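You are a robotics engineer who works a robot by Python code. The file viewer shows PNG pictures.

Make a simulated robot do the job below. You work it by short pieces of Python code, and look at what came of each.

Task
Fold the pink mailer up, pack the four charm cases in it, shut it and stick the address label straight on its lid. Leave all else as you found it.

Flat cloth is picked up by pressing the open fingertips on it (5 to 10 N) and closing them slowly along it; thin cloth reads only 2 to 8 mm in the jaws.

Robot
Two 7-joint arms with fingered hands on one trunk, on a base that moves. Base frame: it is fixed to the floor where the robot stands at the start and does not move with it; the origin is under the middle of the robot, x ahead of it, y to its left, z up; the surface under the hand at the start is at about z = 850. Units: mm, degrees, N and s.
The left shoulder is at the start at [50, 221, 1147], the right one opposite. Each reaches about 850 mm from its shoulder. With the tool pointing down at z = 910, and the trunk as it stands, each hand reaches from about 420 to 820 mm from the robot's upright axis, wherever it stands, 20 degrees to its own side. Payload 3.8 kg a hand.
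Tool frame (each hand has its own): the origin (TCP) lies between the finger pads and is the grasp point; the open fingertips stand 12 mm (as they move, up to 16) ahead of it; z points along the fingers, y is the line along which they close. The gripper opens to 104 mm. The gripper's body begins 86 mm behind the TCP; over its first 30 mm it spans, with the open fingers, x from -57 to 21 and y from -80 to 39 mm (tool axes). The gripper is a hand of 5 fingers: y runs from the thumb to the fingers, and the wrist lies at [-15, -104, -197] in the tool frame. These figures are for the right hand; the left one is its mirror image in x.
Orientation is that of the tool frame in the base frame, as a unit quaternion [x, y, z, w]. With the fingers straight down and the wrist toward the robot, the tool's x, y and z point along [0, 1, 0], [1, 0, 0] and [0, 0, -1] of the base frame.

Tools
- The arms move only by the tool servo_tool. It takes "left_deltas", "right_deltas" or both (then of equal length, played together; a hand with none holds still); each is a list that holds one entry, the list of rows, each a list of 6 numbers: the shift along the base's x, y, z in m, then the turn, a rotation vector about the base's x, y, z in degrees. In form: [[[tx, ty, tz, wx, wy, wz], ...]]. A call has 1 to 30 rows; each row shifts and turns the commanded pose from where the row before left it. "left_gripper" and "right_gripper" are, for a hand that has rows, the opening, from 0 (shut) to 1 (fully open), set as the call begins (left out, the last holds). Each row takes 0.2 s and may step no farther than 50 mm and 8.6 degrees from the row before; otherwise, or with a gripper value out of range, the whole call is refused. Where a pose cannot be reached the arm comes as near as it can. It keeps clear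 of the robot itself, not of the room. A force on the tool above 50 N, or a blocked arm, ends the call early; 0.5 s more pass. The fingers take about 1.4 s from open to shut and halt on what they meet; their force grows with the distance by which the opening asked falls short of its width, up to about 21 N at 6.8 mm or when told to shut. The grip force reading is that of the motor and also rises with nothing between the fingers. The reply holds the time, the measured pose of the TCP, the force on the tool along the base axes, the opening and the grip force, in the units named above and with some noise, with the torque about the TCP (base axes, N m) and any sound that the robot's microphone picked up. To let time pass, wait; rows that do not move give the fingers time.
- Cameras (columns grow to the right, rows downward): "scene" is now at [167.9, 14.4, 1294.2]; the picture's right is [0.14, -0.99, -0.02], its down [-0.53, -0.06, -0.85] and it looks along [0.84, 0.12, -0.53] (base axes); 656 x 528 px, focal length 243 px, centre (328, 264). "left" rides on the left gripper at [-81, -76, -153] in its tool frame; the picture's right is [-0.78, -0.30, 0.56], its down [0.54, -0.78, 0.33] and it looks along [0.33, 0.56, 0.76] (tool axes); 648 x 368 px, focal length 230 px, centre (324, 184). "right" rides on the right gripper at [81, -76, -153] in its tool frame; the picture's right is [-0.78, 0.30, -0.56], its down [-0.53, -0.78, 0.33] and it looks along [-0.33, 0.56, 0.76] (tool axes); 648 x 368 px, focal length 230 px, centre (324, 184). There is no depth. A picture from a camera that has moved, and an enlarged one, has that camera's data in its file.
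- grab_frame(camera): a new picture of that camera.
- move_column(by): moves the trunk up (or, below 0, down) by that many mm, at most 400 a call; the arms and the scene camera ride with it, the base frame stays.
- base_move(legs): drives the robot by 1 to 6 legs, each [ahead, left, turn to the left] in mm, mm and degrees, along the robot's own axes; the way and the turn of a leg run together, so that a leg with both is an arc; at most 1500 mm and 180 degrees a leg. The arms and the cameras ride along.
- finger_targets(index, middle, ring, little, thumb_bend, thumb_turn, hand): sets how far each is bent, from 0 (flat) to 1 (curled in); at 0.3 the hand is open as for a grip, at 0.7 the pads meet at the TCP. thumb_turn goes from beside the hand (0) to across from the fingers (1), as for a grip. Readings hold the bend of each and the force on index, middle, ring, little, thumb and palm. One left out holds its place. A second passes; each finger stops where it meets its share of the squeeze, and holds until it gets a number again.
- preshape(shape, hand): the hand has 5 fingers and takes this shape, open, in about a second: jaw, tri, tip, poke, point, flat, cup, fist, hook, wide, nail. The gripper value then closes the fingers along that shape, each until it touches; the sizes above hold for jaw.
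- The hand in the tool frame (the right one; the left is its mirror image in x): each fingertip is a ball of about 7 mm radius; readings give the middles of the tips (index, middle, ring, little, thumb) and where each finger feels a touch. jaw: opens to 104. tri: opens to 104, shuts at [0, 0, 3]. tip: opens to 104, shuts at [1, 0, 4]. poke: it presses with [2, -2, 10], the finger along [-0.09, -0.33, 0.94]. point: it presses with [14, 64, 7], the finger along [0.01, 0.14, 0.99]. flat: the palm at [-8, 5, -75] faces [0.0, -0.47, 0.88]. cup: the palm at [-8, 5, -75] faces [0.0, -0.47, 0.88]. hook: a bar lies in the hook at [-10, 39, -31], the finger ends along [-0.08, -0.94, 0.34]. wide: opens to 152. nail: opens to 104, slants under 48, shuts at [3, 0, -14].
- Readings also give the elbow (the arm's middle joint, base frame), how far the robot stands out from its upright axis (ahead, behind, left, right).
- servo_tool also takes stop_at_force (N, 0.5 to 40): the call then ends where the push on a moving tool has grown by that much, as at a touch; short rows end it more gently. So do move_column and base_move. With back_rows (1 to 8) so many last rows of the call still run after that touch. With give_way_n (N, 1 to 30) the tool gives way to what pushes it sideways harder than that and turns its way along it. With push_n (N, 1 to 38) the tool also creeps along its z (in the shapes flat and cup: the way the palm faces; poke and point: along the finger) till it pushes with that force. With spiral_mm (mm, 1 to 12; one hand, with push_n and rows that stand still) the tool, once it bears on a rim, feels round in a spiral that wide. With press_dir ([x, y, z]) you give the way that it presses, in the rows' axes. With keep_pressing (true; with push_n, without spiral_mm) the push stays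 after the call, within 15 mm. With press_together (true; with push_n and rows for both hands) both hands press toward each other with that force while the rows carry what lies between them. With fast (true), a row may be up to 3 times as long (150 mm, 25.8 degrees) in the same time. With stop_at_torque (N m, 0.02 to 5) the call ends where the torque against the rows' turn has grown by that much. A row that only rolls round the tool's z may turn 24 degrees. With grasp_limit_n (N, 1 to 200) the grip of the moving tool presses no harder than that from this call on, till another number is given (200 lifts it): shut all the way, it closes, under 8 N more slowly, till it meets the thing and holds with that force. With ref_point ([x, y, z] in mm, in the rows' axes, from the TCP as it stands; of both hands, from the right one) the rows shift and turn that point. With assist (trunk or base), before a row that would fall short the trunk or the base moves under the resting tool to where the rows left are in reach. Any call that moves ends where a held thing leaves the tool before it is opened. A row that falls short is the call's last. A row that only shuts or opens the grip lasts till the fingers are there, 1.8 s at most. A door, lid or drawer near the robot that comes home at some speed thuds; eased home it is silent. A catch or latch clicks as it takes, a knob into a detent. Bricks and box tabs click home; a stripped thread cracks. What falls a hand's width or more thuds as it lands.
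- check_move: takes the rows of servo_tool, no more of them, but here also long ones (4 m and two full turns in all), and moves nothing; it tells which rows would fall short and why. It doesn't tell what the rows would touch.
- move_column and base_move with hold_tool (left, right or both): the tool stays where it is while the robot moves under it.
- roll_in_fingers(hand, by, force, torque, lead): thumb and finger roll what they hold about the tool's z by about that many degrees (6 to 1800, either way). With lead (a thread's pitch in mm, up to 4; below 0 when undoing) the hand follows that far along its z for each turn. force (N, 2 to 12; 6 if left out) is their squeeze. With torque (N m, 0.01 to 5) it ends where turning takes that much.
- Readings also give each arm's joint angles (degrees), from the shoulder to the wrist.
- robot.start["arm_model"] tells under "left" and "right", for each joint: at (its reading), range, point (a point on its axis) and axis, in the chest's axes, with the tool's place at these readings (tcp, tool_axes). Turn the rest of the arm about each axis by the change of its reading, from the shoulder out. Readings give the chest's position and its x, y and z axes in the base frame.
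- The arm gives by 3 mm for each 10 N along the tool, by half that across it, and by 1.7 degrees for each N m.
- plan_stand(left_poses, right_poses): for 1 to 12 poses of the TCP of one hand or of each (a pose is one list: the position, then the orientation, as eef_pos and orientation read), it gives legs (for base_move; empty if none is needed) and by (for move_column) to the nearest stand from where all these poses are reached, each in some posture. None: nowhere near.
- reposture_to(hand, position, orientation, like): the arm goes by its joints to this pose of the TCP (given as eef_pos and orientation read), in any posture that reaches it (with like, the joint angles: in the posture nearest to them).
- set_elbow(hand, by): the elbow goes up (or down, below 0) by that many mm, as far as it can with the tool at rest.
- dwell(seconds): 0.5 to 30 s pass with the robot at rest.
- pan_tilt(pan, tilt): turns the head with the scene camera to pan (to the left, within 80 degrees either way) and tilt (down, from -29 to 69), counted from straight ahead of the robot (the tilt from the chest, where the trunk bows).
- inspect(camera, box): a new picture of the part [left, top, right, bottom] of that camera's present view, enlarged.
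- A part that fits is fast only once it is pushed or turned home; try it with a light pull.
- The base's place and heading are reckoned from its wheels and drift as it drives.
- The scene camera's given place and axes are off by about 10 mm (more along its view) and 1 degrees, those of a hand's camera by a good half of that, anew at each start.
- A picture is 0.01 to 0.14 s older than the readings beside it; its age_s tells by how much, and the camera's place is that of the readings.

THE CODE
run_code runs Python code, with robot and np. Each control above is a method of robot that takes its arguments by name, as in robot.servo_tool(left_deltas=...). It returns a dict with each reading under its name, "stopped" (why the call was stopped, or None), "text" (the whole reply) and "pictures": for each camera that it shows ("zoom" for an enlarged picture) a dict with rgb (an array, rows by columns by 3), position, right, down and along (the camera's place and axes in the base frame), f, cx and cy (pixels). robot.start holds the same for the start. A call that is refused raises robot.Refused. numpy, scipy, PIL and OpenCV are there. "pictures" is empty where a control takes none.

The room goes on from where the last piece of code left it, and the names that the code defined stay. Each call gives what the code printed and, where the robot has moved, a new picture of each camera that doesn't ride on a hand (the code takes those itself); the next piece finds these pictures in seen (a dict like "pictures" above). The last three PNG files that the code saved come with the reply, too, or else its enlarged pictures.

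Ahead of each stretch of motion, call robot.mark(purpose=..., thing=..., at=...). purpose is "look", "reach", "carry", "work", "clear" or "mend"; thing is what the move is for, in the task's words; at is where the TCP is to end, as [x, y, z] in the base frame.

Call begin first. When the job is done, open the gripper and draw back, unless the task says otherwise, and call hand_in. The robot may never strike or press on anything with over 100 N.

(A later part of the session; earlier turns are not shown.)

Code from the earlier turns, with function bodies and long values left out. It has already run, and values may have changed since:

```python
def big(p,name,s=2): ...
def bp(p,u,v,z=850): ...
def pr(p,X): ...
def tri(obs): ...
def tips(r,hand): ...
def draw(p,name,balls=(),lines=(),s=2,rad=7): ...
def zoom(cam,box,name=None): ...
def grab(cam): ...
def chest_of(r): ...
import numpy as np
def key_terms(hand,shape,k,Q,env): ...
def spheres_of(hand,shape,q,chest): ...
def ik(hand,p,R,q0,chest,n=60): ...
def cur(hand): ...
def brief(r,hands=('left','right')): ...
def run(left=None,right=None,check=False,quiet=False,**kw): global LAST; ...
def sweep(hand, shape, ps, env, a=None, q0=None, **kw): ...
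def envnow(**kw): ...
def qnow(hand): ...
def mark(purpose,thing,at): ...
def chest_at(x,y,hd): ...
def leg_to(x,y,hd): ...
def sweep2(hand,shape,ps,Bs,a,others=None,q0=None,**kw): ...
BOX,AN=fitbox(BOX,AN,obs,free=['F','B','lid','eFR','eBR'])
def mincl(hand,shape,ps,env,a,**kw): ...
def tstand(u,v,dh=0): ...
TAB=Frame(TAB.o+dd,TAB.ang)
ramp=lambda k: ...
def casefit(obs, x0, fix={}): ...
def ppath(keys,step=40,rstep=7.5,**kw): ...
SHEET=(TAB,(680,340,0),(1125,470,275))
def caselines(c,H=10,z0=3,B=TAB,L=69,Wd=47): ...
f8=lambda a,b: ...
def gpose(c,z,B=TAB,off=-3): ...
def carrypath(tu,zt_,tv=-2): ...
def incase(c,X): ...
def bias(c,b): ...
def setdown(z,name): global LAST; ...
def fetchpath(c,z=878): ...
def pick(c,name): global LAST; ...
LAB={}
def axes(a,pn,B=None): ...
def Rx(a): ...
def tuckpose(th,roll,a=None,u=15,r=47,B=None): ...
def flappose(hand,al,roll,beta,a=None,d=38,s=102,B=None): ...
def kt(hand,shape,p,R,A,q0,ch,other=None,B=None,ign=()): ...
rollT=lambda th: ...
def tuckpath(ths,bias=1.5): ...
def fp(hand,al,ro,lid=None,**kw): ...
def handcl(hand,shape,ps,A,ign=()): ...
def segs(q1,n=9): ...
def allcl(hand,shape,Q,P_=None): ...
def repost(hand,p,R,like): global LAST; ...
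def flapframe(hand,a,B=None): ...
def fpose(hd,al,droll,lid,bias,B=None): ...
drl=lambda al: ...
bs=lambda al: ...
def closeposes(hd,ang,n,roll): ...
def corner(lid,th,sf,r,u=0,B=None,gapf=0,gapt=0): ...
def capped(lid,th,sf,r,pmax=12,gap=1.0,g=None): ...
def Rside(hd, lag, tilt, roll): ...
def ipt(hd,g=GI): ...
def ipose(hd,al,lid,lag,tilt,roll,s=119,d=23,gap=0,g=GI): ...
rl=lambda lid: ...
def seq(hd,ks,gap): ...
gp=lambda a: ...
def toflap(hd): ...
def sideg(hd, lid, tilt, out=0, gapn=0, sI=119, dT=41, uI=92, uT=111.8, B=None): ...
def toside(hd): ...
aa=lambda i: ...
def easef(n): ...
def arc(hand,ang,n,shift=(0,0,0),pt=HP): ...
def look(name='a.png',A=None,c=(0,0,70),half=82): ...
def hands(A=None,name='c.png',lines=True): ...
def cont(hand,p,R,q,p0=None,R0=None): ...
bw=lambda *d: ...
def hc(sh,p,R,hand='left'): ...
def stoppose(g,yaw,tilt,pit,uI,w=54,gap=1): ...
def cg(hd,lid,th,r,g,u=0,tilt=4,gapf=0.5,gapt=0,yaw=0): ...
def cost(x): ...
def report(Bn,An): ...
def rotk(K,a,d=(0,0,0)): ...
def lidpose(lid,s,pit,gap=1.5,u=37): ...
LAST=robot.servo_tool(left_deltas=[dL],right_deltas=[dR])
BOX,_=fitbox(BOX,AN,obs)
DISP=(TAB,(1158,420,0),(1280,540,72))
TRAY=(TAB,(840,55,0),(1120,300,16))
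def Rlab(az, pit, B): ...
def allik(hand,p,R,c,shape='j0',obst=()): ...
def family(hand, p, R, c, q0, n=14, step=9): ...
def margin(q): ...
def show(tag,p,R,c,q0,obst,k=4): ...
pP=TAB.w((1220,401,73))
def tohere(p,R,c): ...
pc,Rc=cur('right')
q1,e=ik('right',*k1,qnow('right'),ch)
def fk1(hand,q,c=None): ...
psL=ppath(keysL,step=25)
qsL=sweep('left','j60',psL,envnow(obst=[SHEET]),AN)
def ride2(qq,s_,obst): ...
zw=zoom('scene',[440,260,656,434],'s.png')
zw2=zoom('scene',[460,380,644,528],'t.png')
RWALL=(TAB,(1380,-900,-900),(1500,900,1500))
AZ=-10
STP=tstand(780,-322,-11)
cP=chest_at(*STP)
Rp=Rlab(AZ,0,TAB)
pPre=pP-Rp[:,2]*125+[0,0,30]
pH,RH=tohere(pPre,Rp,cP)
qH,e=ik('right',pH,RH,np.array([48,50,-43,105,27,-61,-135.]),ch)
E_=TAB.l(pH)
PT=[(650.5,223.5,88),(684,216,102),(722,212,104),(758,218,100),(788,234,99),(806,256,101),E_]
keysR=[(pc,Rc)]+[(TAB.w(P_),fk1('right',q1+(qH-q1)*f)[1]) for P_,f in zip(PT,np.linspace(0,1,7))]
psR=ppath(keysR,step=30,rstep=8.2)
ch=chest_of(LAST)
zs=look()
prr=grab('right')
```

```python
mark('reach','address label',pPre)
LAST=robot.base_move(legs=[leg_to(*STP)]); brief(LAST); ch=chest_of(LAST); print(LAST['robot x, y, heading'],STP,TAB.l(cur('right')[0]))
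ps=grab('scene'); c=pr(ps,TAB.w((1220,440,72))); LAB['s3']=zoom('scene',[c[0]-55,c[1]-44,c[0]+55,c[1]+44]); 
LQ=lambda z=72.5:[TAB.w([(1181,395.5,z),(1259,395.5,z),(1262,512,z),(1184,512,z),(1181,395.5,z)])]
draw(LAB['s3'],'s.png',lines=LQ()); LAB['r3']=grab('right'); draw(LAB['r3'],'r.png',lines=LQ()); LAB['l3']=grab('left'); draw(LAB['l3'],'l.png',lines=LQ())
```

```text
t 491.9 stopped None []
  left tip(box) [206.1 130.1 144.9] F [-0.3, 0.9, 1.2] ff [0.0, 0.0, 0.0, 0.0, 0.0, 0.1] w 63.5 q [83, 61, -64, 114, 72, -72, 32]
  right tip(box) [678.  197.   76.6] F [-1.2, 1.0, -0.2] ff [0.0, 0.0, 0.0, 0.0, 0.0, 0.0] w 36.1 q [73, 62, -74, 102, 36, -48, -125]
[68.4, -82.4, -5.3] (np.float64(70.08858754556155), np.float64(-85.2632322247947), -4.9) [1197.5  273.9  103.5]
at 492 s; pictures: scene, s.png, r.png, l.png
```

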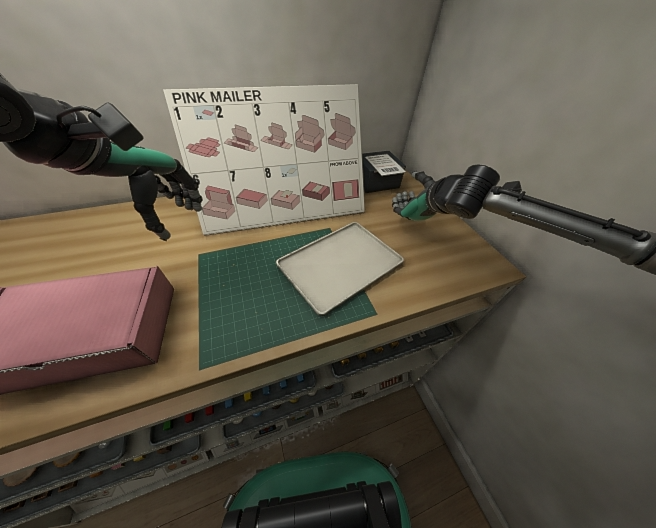

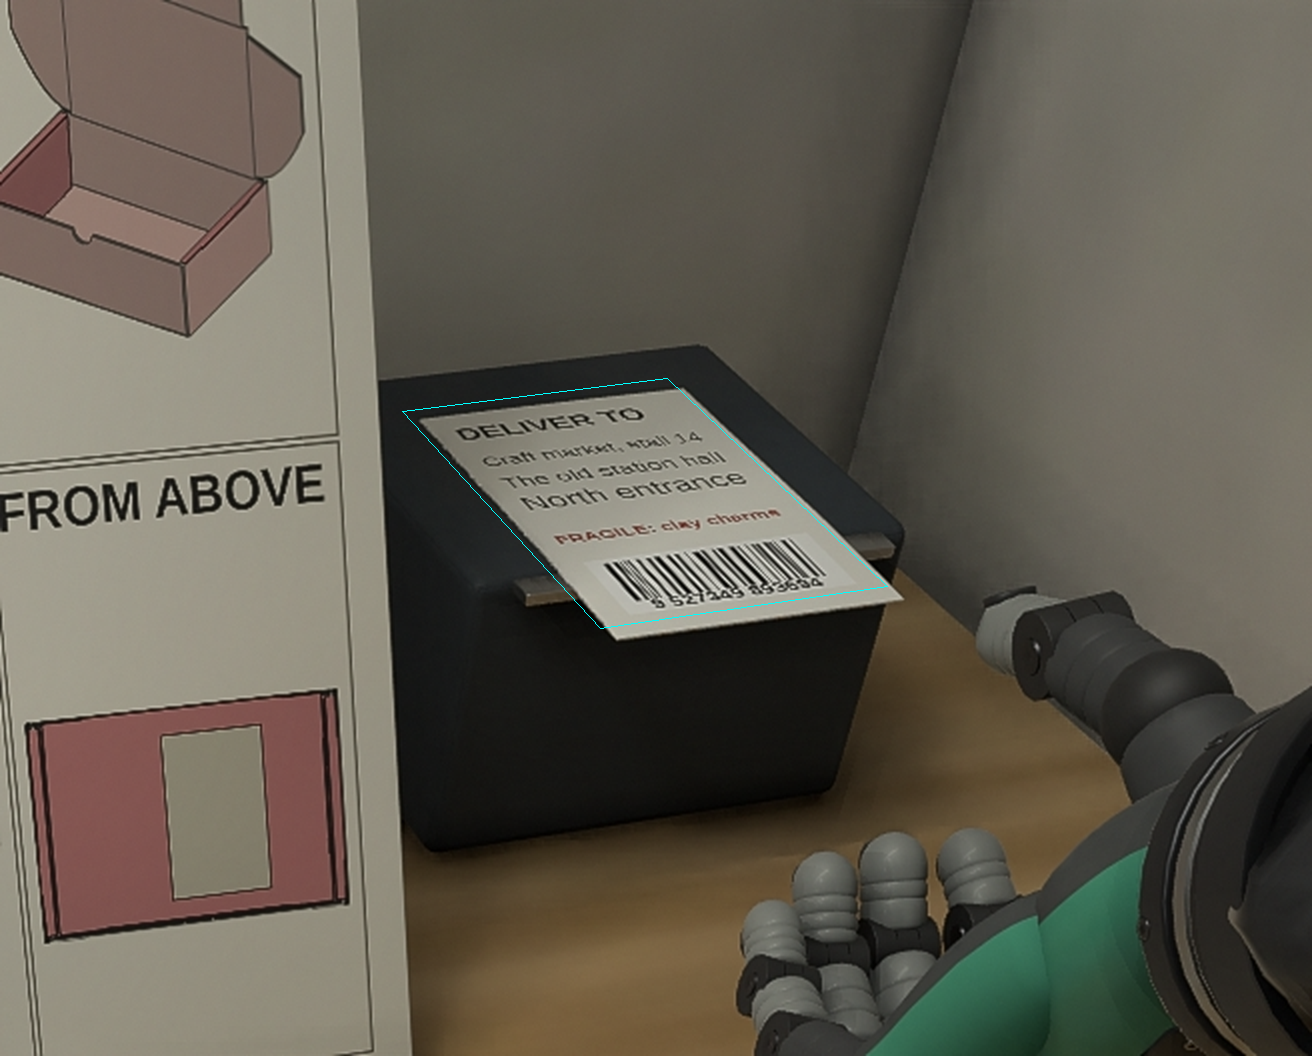

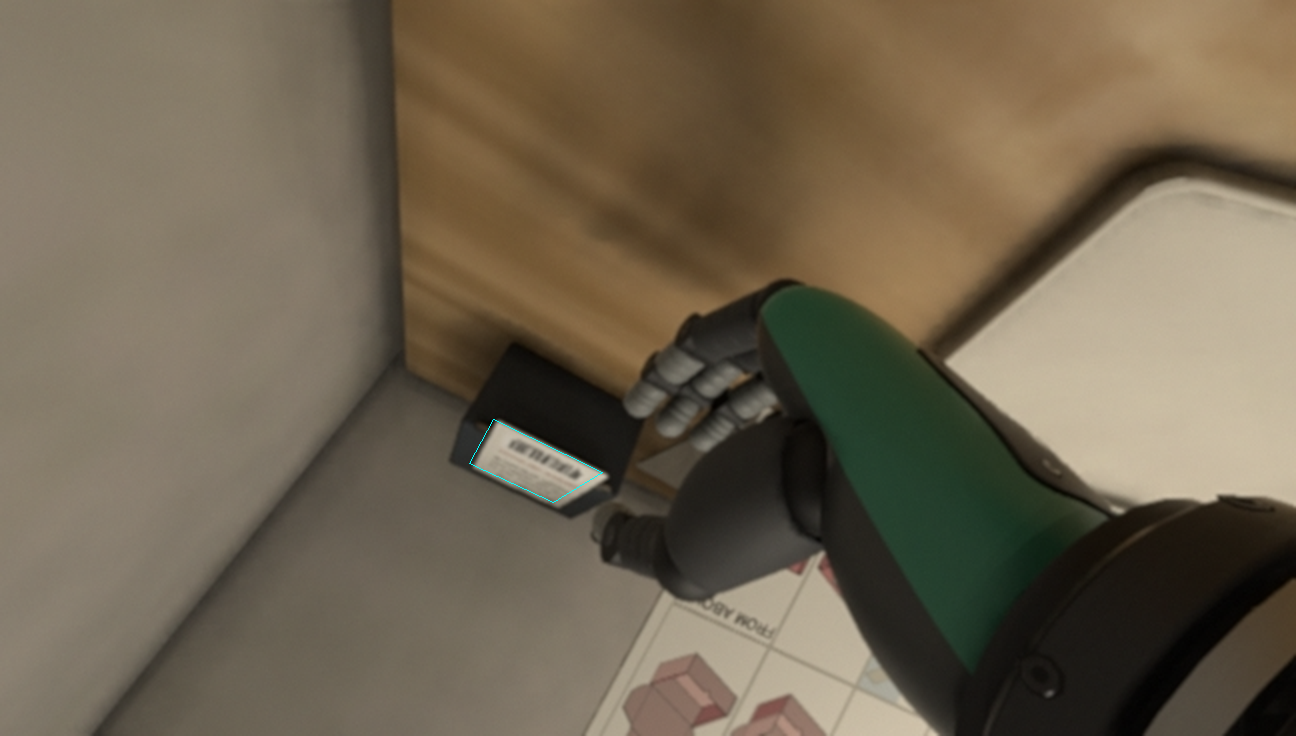

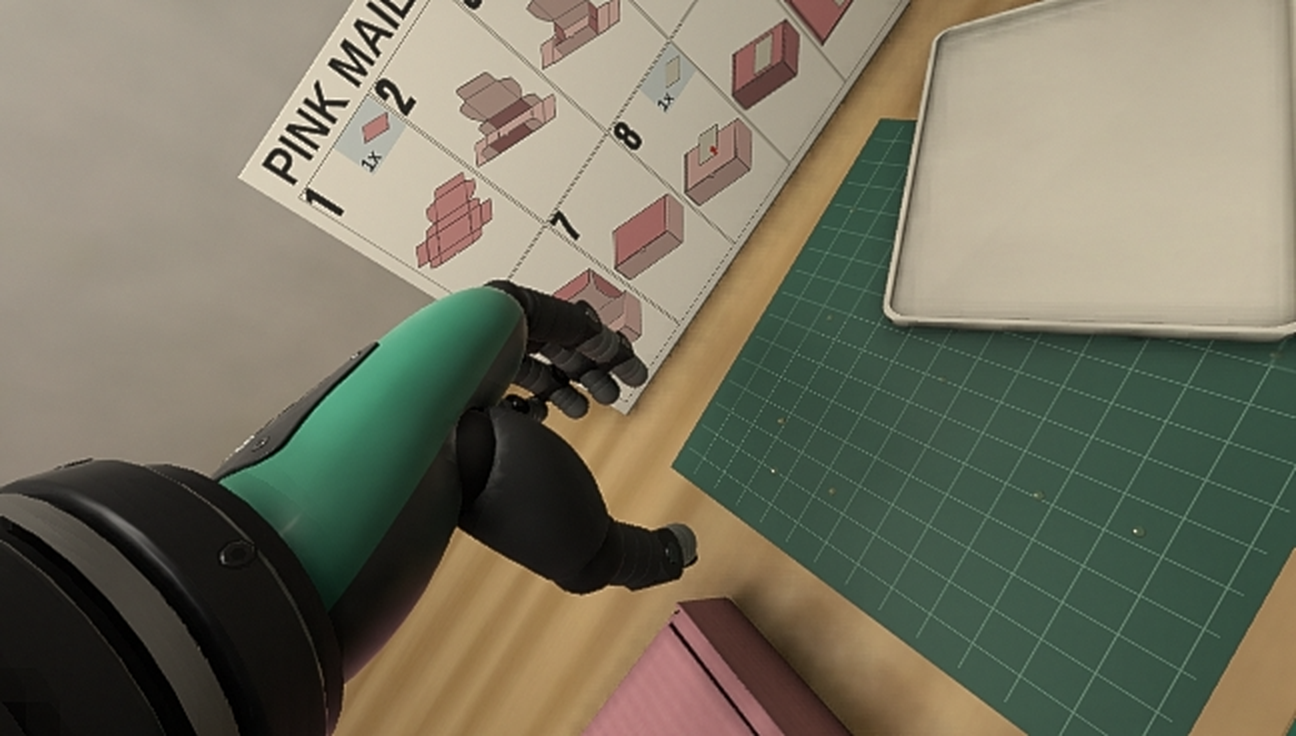

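```python
LAB['r4']=zoom('right',[210,165,350,270]); draw(LAB['r4'],'r.png',balls=tips(LAST,'right')); draw(LAB['s3'],'s.png',balls=tips(LAST,'right'))
```

```text
at 492 s; pictures: r.png, s.png
```

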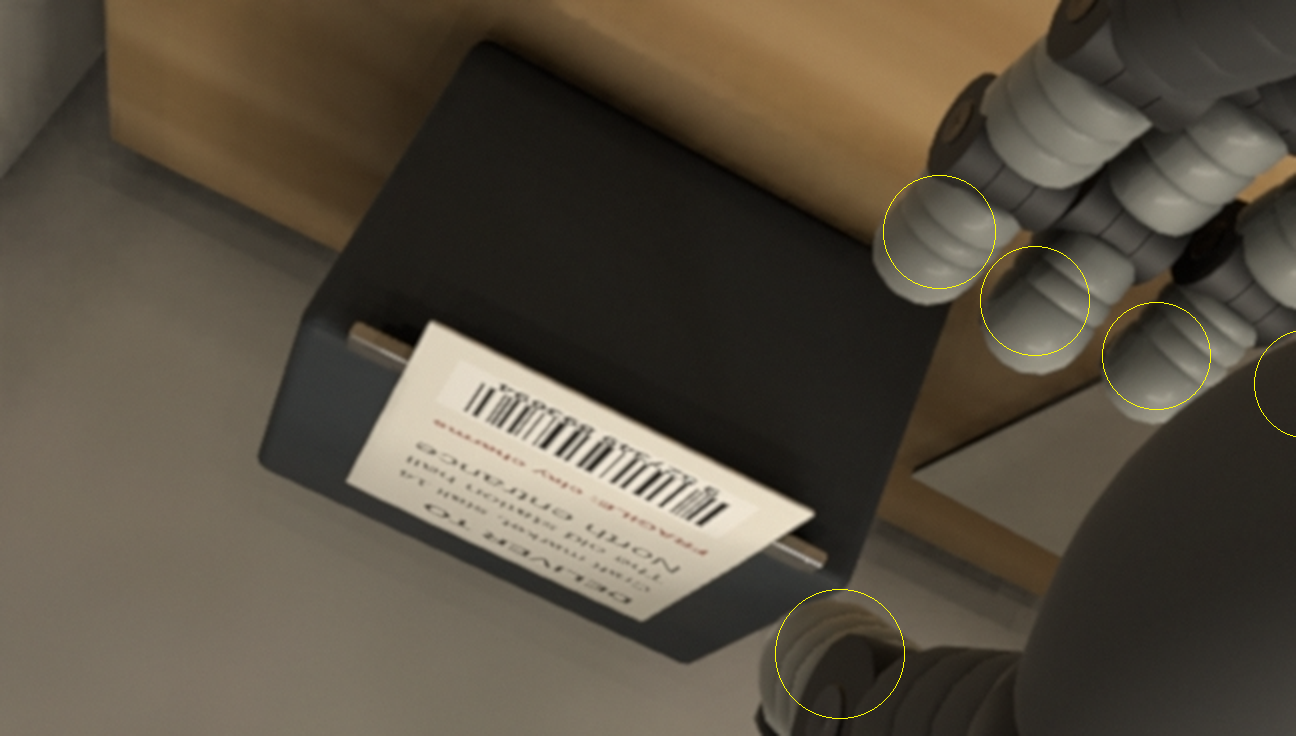

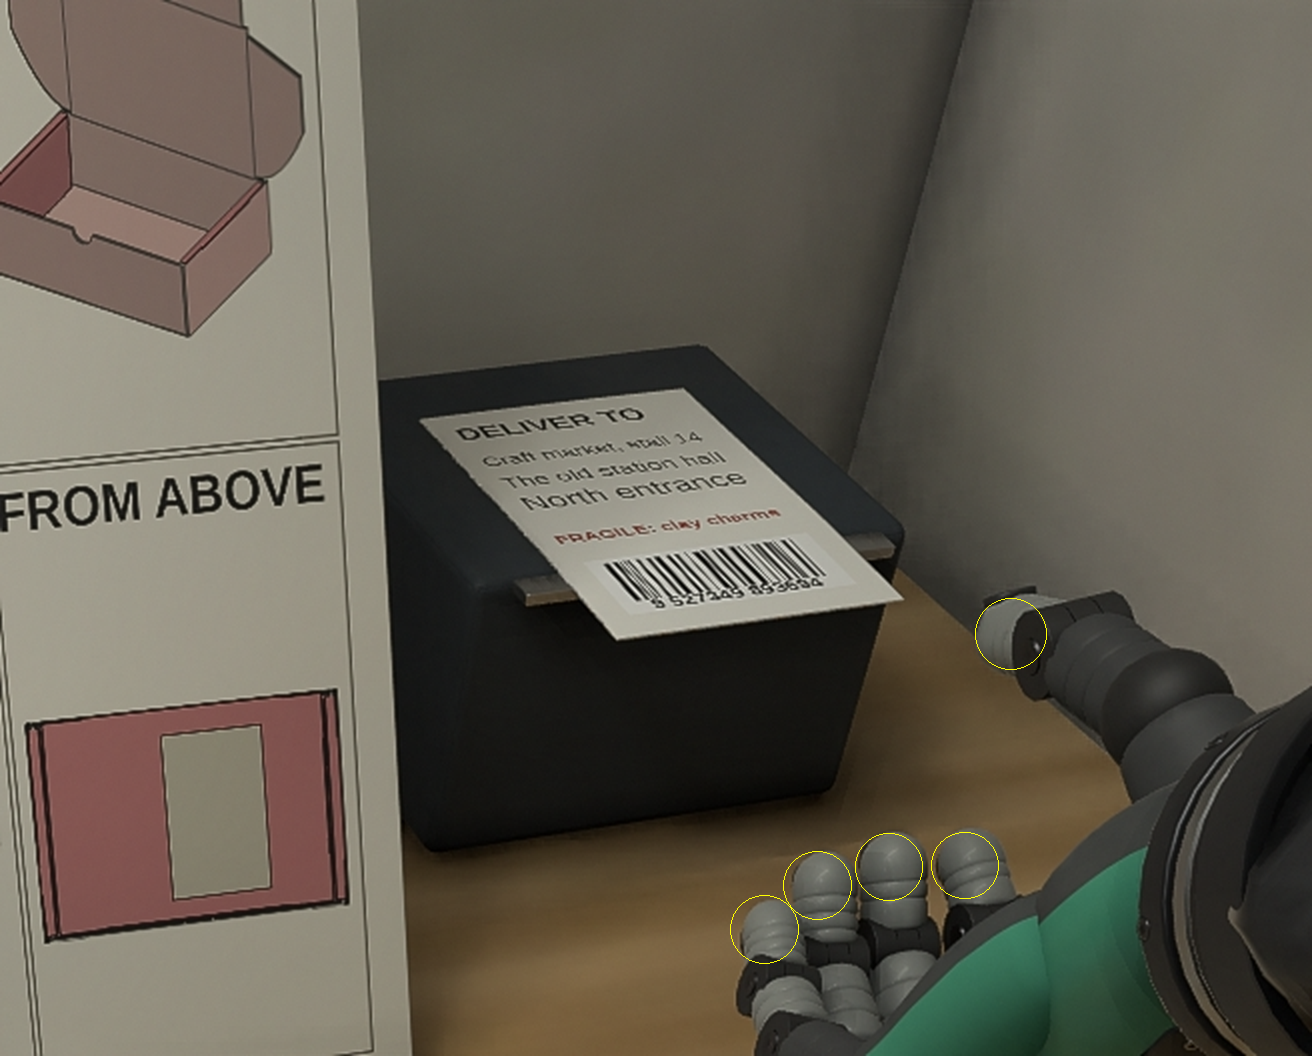

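```python
s3,r4=LAB['s3'],LAB['r4']
pts={'NL':((618,640),(816,514)),'NR':((904,599),(431,320)),'FR':((683,388),(345,481)),'FL':((419,419),(642,621)),'barL':((527,596),(822,566)),'barR':((894,547),(348,341)),'botR':((832,790),(483,40))}
for off in ((0,0),(-8,14)):
    X={k:tri([(s3,a[0]/2,a[1]/2),(r4,(b[0]-off[0])/2,(b[1]-off[1])/2)]) for k,(a,b) in pts.items()}
    for k,(x,e) in X.items(): print(k,TAB.l(x),np.round(e,1))
    print(np.linalg.norm(X['NL'][0]-X['NR'][0]),np.linalg.norm(X['FR'][0]-X['NR'][0]),np.linalg.norm(X['FL'][0]-X['NL'][0]))
print(TAB.l(bp(s3,832/2,790/2,850)),TAB.l(bp(s3,430/2,852/2,850)))
for z in (920,922,924): print(z,[TAB.l(bp(s3,a[0]/2,a[1]/2,z))[:2].round(1).tolist() for k,(a,b) in pts.items() if k!='botR'],TAB.l(bp(s3,904/2,528/2,z))[:2])
```

```text
NL [1178.8  384.    76.7] [0.7 0.7]
NR [1255.3  383.4   76.2] [0.4 0.4]
FR [1257.4  496.8   77.3] [0.4 0.4]
FL [1181.2  497.7   77.6] [0.5 0.5]
barL [1167.8  408.8   76.5] [0.7 0.7]
barR [1266.7  406.6   77.2] [1.2 1.2]
botR [1275.6  415.1    4.3] [0.6 0.6]
76.49428515249534 113.39582260520312 113.65963795922296
NL [1178.9  384.    75.2] [0.7 0.7]
NR [1255.7  383.9   74.5] [0.9 0.9]
FR [1257.9  498.1   74.9] [1.3 1.3]
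FL [1181.3  498.2   75.5] [1.3 1.3]
barL [1167.8  408.9   74.9] [0.8 0.8]
barR [1267.2  407.3   75.3] [0.2 0.2]
botR [1275.9  415.     2.3] [1.1 1.1]
76.836586927943 114.23399342687718 114.27907450405554
[1279.8  420.2    0. ] [1161.8  422.6    0. ]
920 [[1185.3, 393.7], [1262.9, 392.8], [1266.5, 510.5], [1188.9, 511.8], [1173.8, 418.6], [1274.7, 416.7]] [1282.6  424.9]
922 [[1183.1, 390.4], [1260.3, 389.6], [1263.8, 506.5], [1186.7, 507.8], [1171.7, 415.2], [1272.0, 413.3]] [1279.8  421.4]
924 [[1180.9, 387.1], [1257.6, 386.3], [1261.2, 502.6], [1184.5, 503.8], [1169.6, 411.8], [1269.3, 409.9]] [1277.1  418. ]
at 492 s; pictures: none, as the robot has not moved
```

```python
pP=TAB.w((1220.5,389.5,74.3)); Rp=Rlab(AZ,0,TAB); DISP=(TAB,(1160,419,0),(1281,535,73)); BAR=(TAB,(1167,408.5,69),(1268,420,74))
pc,Rc=cur('right'); psR=ppath([(pc,Rc),(pP-Rp[:,2]*45+[0,0,2],Rp),(pP,Rp)],step=[22,12])
qs=sweep('right','j35',psR,envnow(obst=[SHEET,RWALL,DISP,BAR,TRAY]),AN); print(mincl('right','j0',psR[-1:],envnow(obst=[BAR]),AN))
mark('reach','address label',pP)
run(None,psR,stop_at_force=None) if False else run(None,psR)
print(TAB.l(cur('right')[0]),TAB.l(LAST['right_elbow']))
ps=grab('scene'); c=pr(ps,TAB.w((1220,420,72))); LAB['s5']=zoom('scene',[c[0]-45,c[1]-36,c[0]+45,c[1]+36]); draw(LAB['s5'],'s.png',balls=tips(LAST,'right'))
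LAB['r5']=zoom('right',[200,150,400,300]); draw(LAB['r5'],'r.png',balls=tips(LAST,'right'))
```

```text
right sweep 9 [('-ikerr', (-0.0, 8)), ('o2', (13.4, 8)), ('o3', (15.2, 8)), ('o0', (31.0, 8)), ('table', (32.7, 8)), ('o4', (42.8, 3))] q end [68, 37, -57, 64, 40, -42, -151]
6.259387943938776
t 494.2 stopped None []
  left tip(box) [205.9 130.6 146.2] F [-0.4, 0.7, -0.3] ff [0.0, 0.0, 0.0, 0.0, 0.0, 0.0] w 63.5 q [83, 61, -64, 114, 72, -72, 32]
  right tip(box) [691.3 313.8  47.2] F [-0.5, 0.1, -0.5] ff [0.1, 0.1, 0.0, 0.1, 0.0, 0.0] w 36.1 q [78, 40, -76, 65, 47, -37, -143]
  extra: ["right joints allow a turn about the tool's z of: [40.0, -140.0]"]
[1222.3  388.8   74.1] [1211.4 -127.5  223.2]
at 494 s; pictures: scene, s.png, r.png
```

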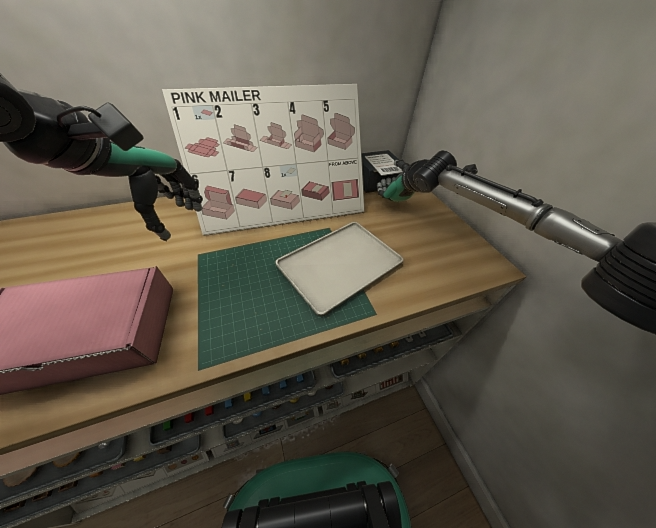

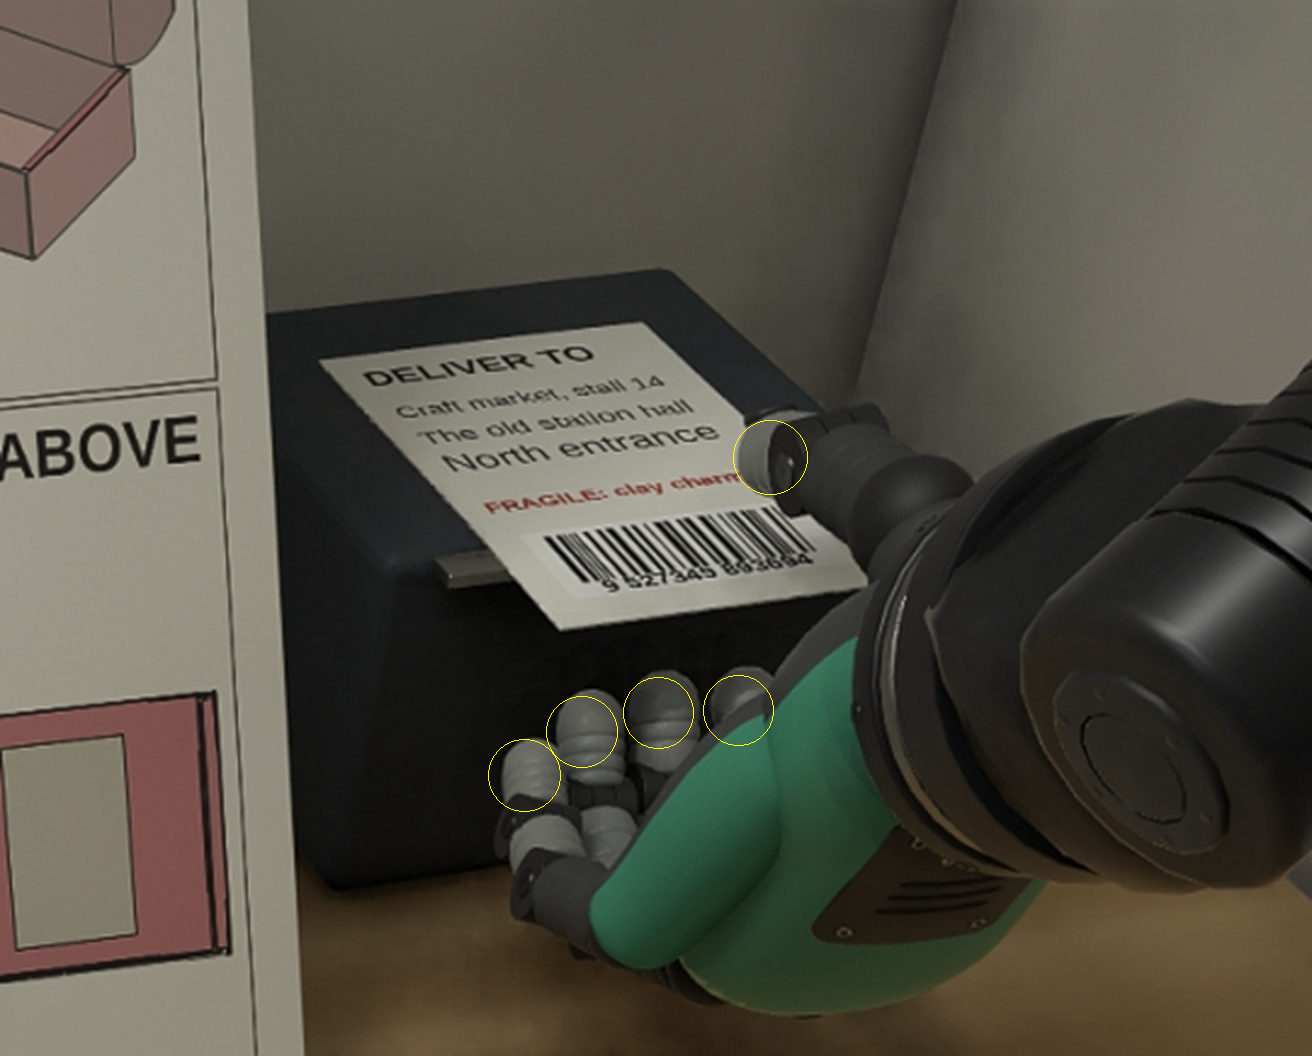

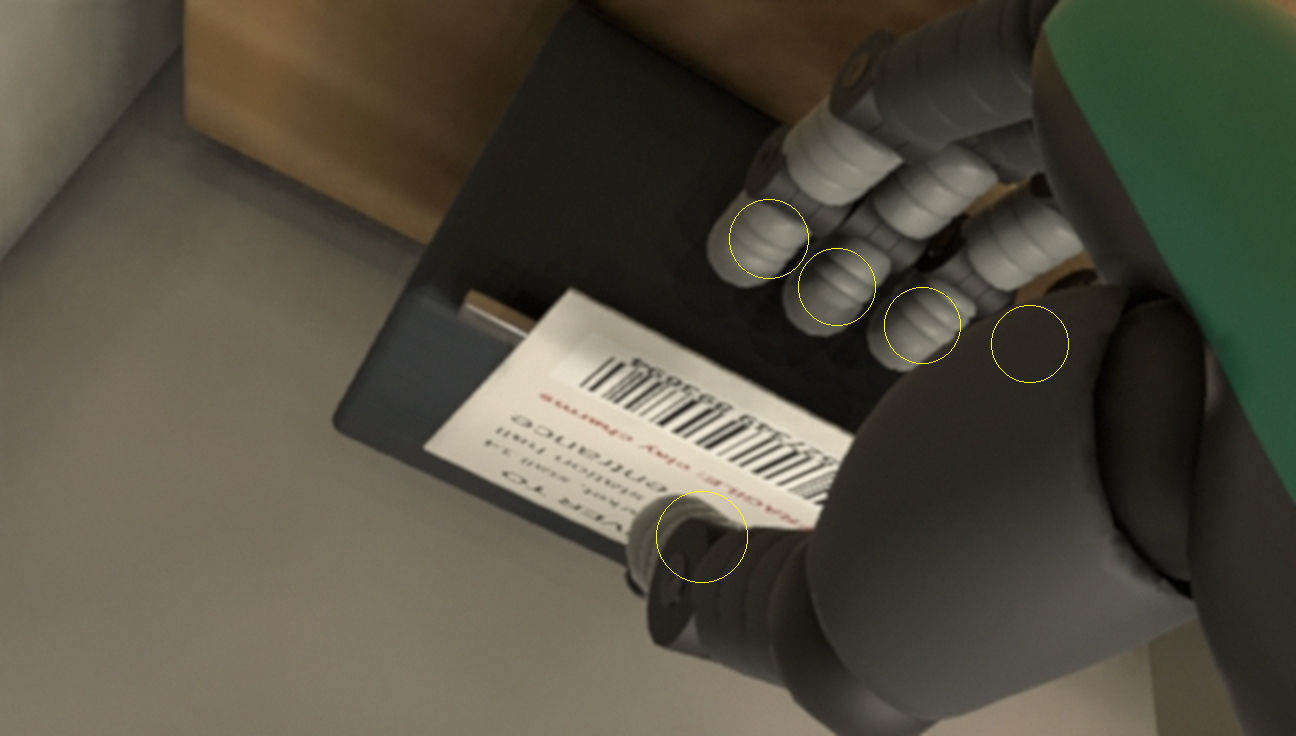

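```python
r5=LAB['r5']; s5=LAB['s5']
X,e=tri([(s3,904/2,599/2),(r5,(571+17)/2,(289-7)/2)]); print(TAB.l(X),e)
X2,e=tri([(s3,683/2,388/2),(r5,(424+17)/2,(448-7)/2)]); print(TAB.l(X2),e, TAB.l(bp(s5,560/2,630/2,924)))
pc,Rc=cur('right'); d=TAB.R@np.array([-1,2.2,0])
if abs(TAB.l(X)[2]-74.2)<2.5 and abs(TAB.l(X)[1]-385.5)<3:
    mark('reach','address label',pc+d)
    run(None,[(pc+d*f,Rc) for f in (0.7,1,1,1,1)],right_gripper=0)
    print(LAST['right_fingertips'],LAST['right_grasp_force'])
    LAB['s6']=zoom('scene',[c[0]-45,c[1]-36,c[0]+45,c[1]+36],'s.png'); LAB['r6']=zoom('right',[200,150,400,300],'r.png')
```

```text
[1255.8  383.9   75.1] [np.float64(0.283339810486823), np.float64(0.2833398104868505)]
[1257.3  496.9   75.9] [np.float64(0.8799829122926888), np.float64(0.8799829122928287)] [1180.9  387.7   74. ]
t 495.7 stopped None [('right_touch', [[5.7, -1.9, 4.7], [-11.1, -1.8, 4.3], None, None, [-0.8, -2.5, 3.0]])]
  left tip(box) [205.9 130.7 146.2] F [-0.7, 1.1, 1.5] ff [0.1, 0.1, 0.1, 0.1, 0.0, 0.0] w 63.5 q [83, 61, -64, 114, 72, -72, 32]
  right tip(box) [692.9 318.1  66.7] F [1.1, 0.4, 0.2] ff [0.6, 0.3, 0.1, 0.1, 1.1, 0.0] w 0.0 q [78, 40, -76, 64, 47, -37, -143]
  extra: ['left_mean force: [-0.02, 0.08, -0.1]', 'right_mean force: [-0.07, 0.09, -0.03]', 'right_touch: [[5.7, -1.9, 4.7], [-11.1, -1.8, 4.3], -, -, [-0.8, -2.5, 3.0]]', "right joints allow a turn about the tool's z of: [40.0, -130.0]"]
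[[6.7, 4.6, 5.1], [-10.7, 4.2, 4.8], [-28.6, 6.4, -0.5], [-43.6, 7.2, -11.4], [0.1, -10.1, 3.7]] 4.1
at 496 s; pictures: scene, s.png, r.png
```

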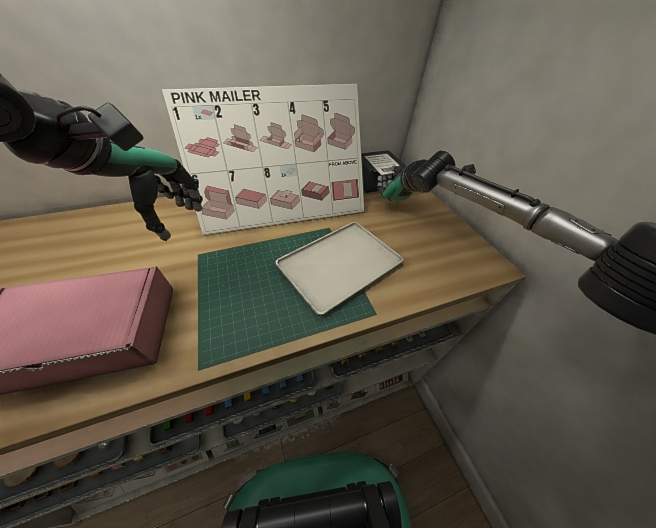

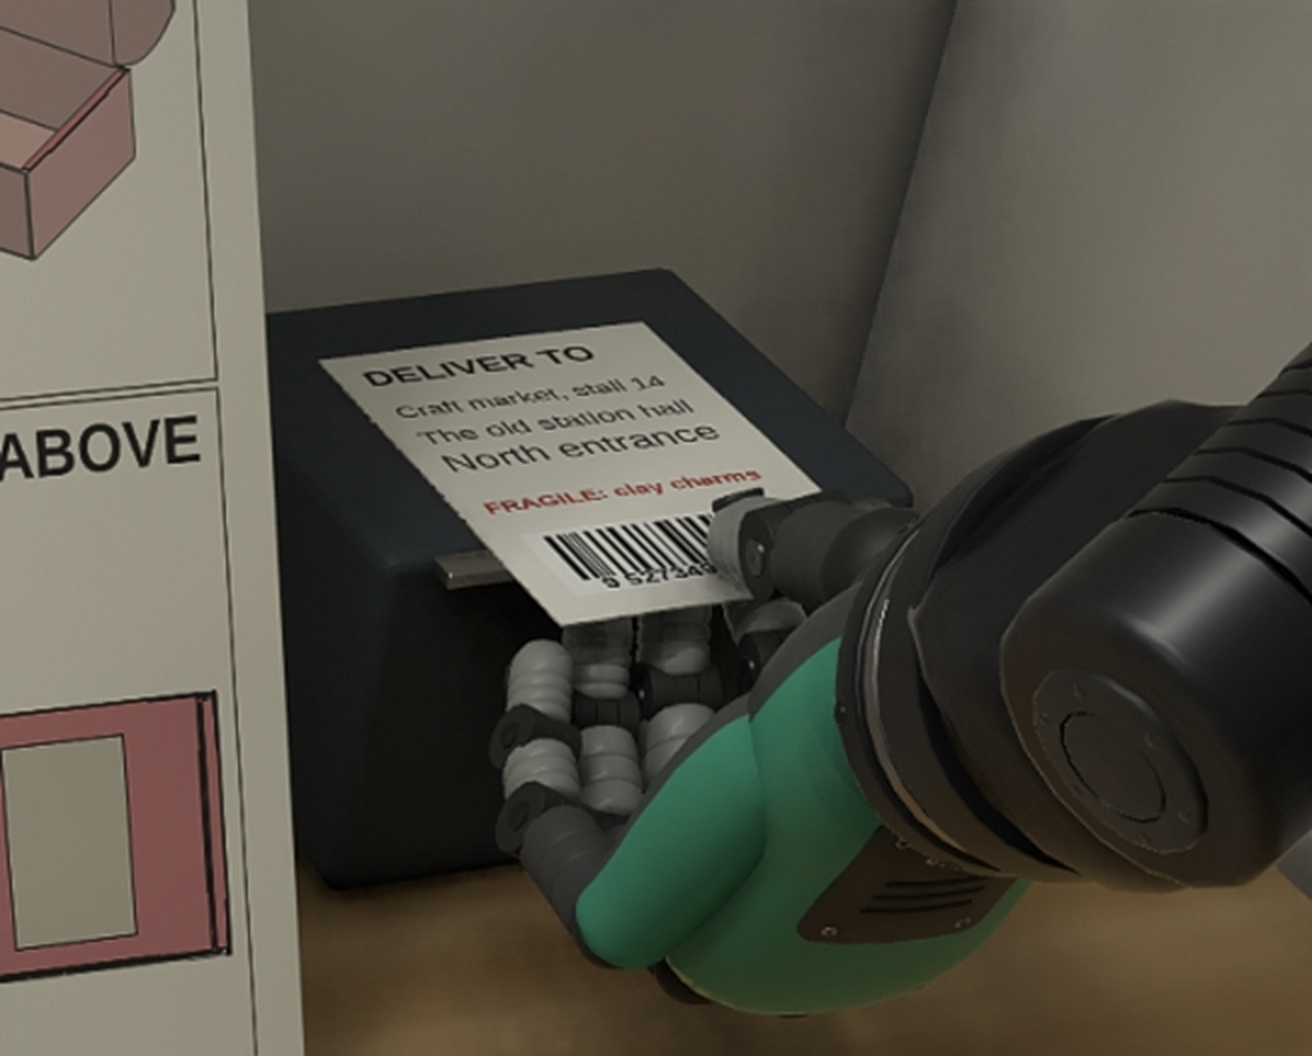

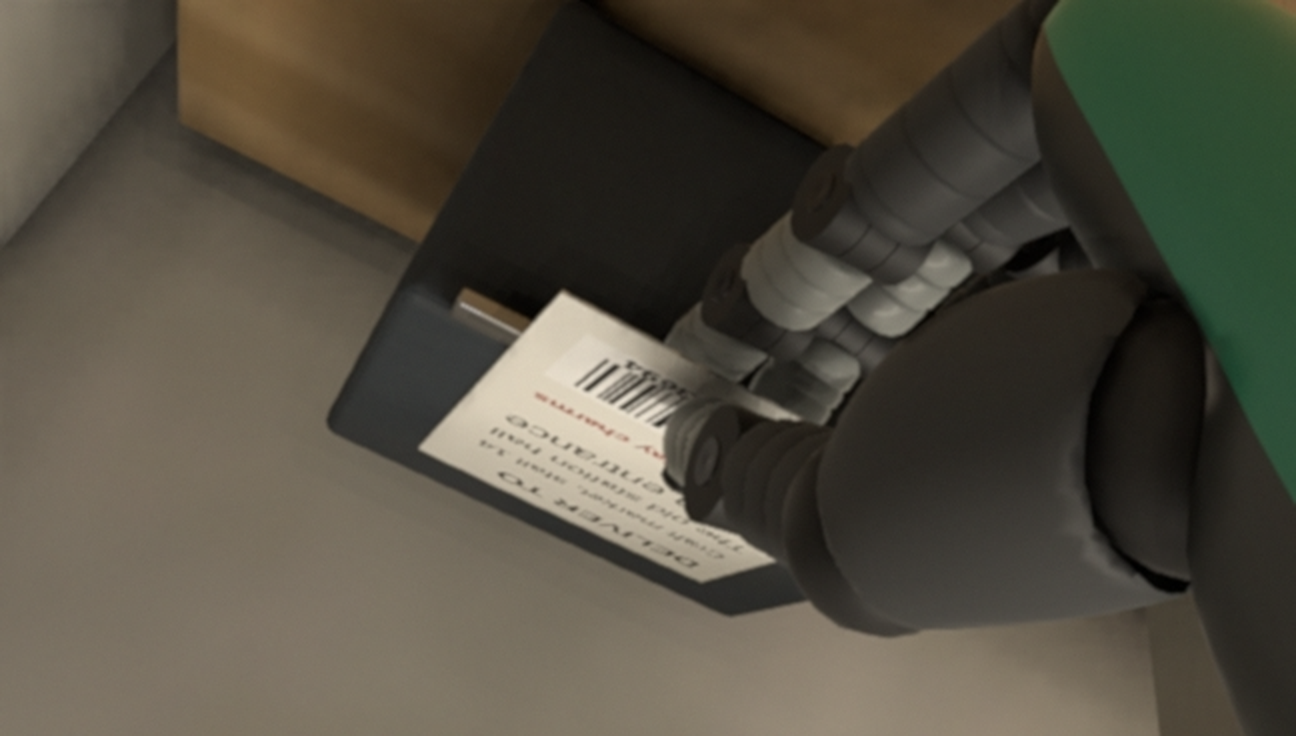

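```python
LAST=robot.dwell(seconds=0.5); brief(LAST,['right']); print(LAST['right_fingertips'],LAST['right_grasp_force'],LAST['right_bend'])
```

```text
t 496.2 stopped None [('right_touch', [[4.9, -1.4, 3.7], [-10.4, -1.7, 3.9], None, None, [-0.2, -2.3, 1.7]])]
  right tip(box) [690.9 317.8  70. ] F [2.3, -1.9, -0.7] ff [8.4, 6.0, 0.1, 0.0, 17.3, 0.0] w 0.0 q [78, 40, -76, 64, 47, -37, -143]
  extra: ['left_mean force: [0.15, -0.11, 0.12]', 'right_mean force: [-0.04, 0.27, -0.51]', 'right_touch: [[4.9, -1.4, 3.7], [-10.4, -1.7, 3.9], -, -, [-0.2, -2.3, 1.7]]']
[[5.2, 3.1, 3.9], [-11.2, 3.4, 4.4], [-27.8, -0.7, 0.3], [-42.8, 1.2, -12.5], [-1.2, -6.6, 2.5]] 21.1 [0.7, 0.71, 0.72, 0.72, 0.7, 1.0]
at 496 s; pictures: scene
```

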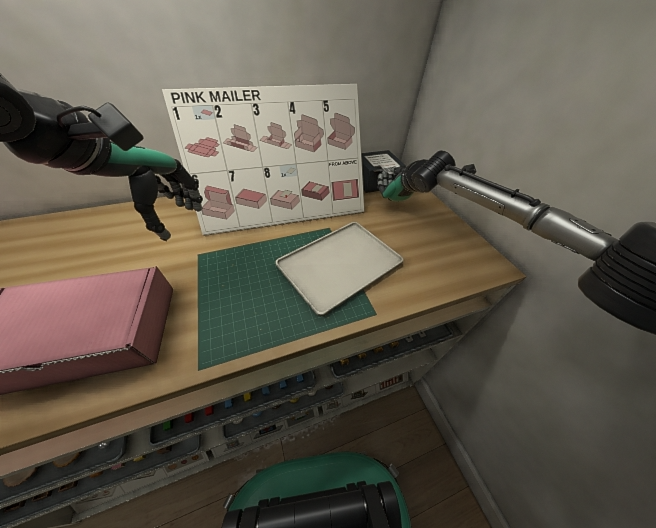

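```python
LAB['s7']=zoom('scene',[c[0]-45,c[1]-36,c[0]+45,c[1]+36],'s.png'); LAB['r7']=zoom('right',[200,150,400,300],'r.png')
```

```text
at 496 s; pictures: s.png, r.png
```

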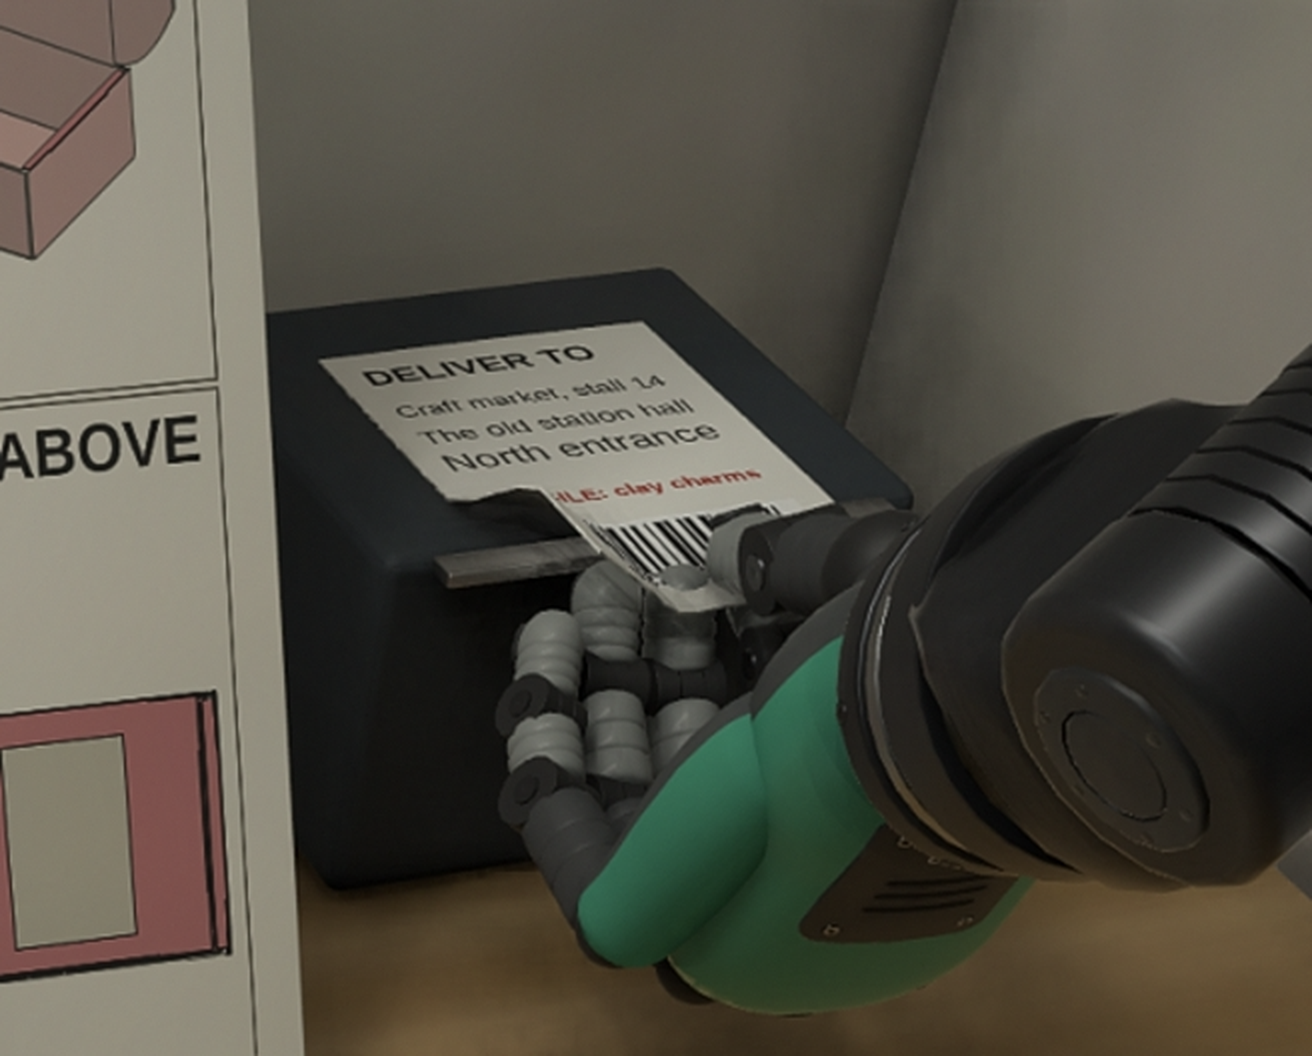

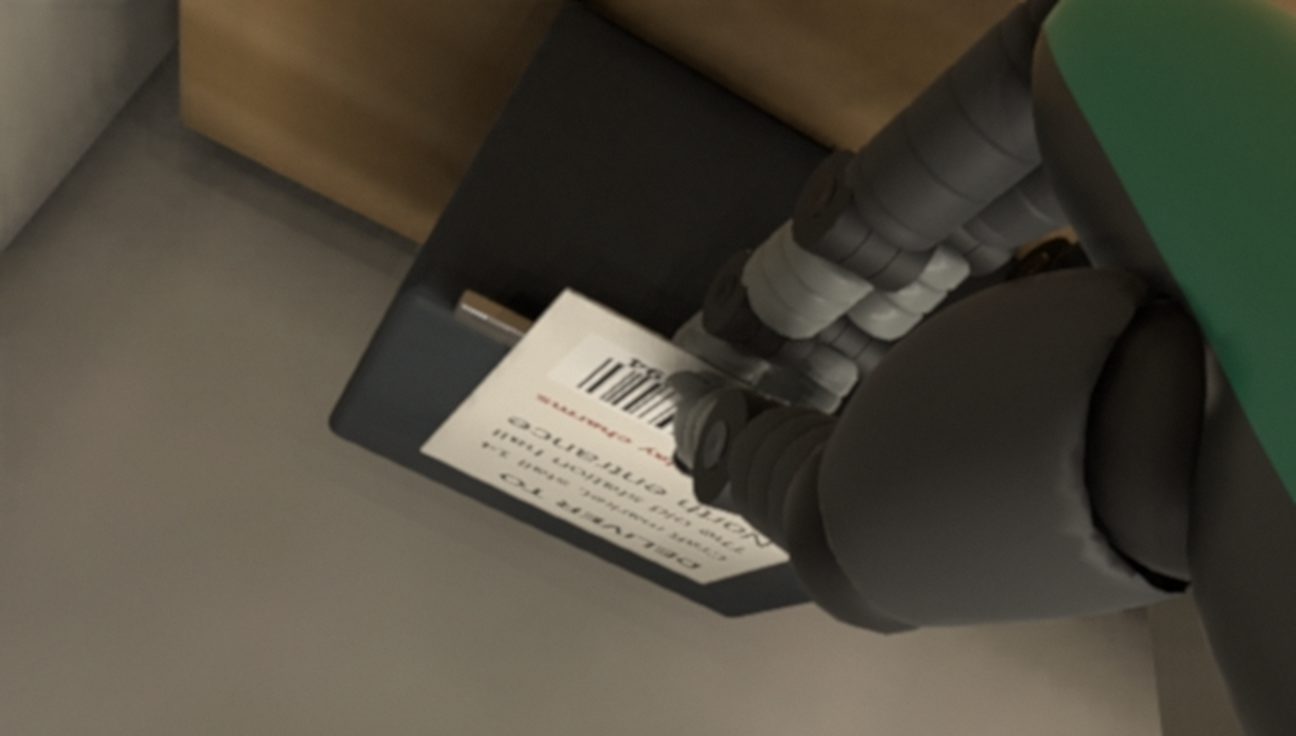

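```python
mark('mend','address label',cur('right')[0])
LAST=robot.finger_targets(ring=0.65,little=0.65,hand='right'); brief(LAST,['right']); print(LAST['right_fingertips'],LAST['right_grasp_force'],LAST['right_bend'])
LAB['s7']=zoom('scene',[c[0]-45,c[1]-36,c[0]+45,c[1]+36],'s.png'); LAB['r7']=zoom('right',[200,150,400,300],'r.png')
```

```text
t 497.2 stopped None [('right_touch', [[4.8, -2.2, 3.3], [-9.7, -2.4, 3.3], None, None, [0.5, -1.8, 2.7]])]
  right tip(box) [690.9 318.5  70.1] F [0.5, -1.0, -0.9] ff [12.8, 6.2, 0.0, 0.0, 19.0, 0.1] w 0.0 q [78, 40, -76, 64, 47, -37, -143]
  extra: ['left_mean force: [-0.29, -0.24, 0.16]', 'right_mean force: [0.79, -1.04, 0.17]', 'right_touch: [[4.8, -2.2, 3.3], [-9.7, -2.4, 3.3], -, -, [0.5, -1.8, 2.7]]']
[[5.4, 2.8, 4.6], [-9.9, 2.0, 4.3], [-28.2, 12.1, 0.2], [-45.1, 14.5, -12.2], [-1.2, -6.6, 2.5]] 18.8 [0.7, 0.71, 0.66, 0.66, 0.7, 1.0]
at 497 s; pictures: scene, s.png, r.png
```

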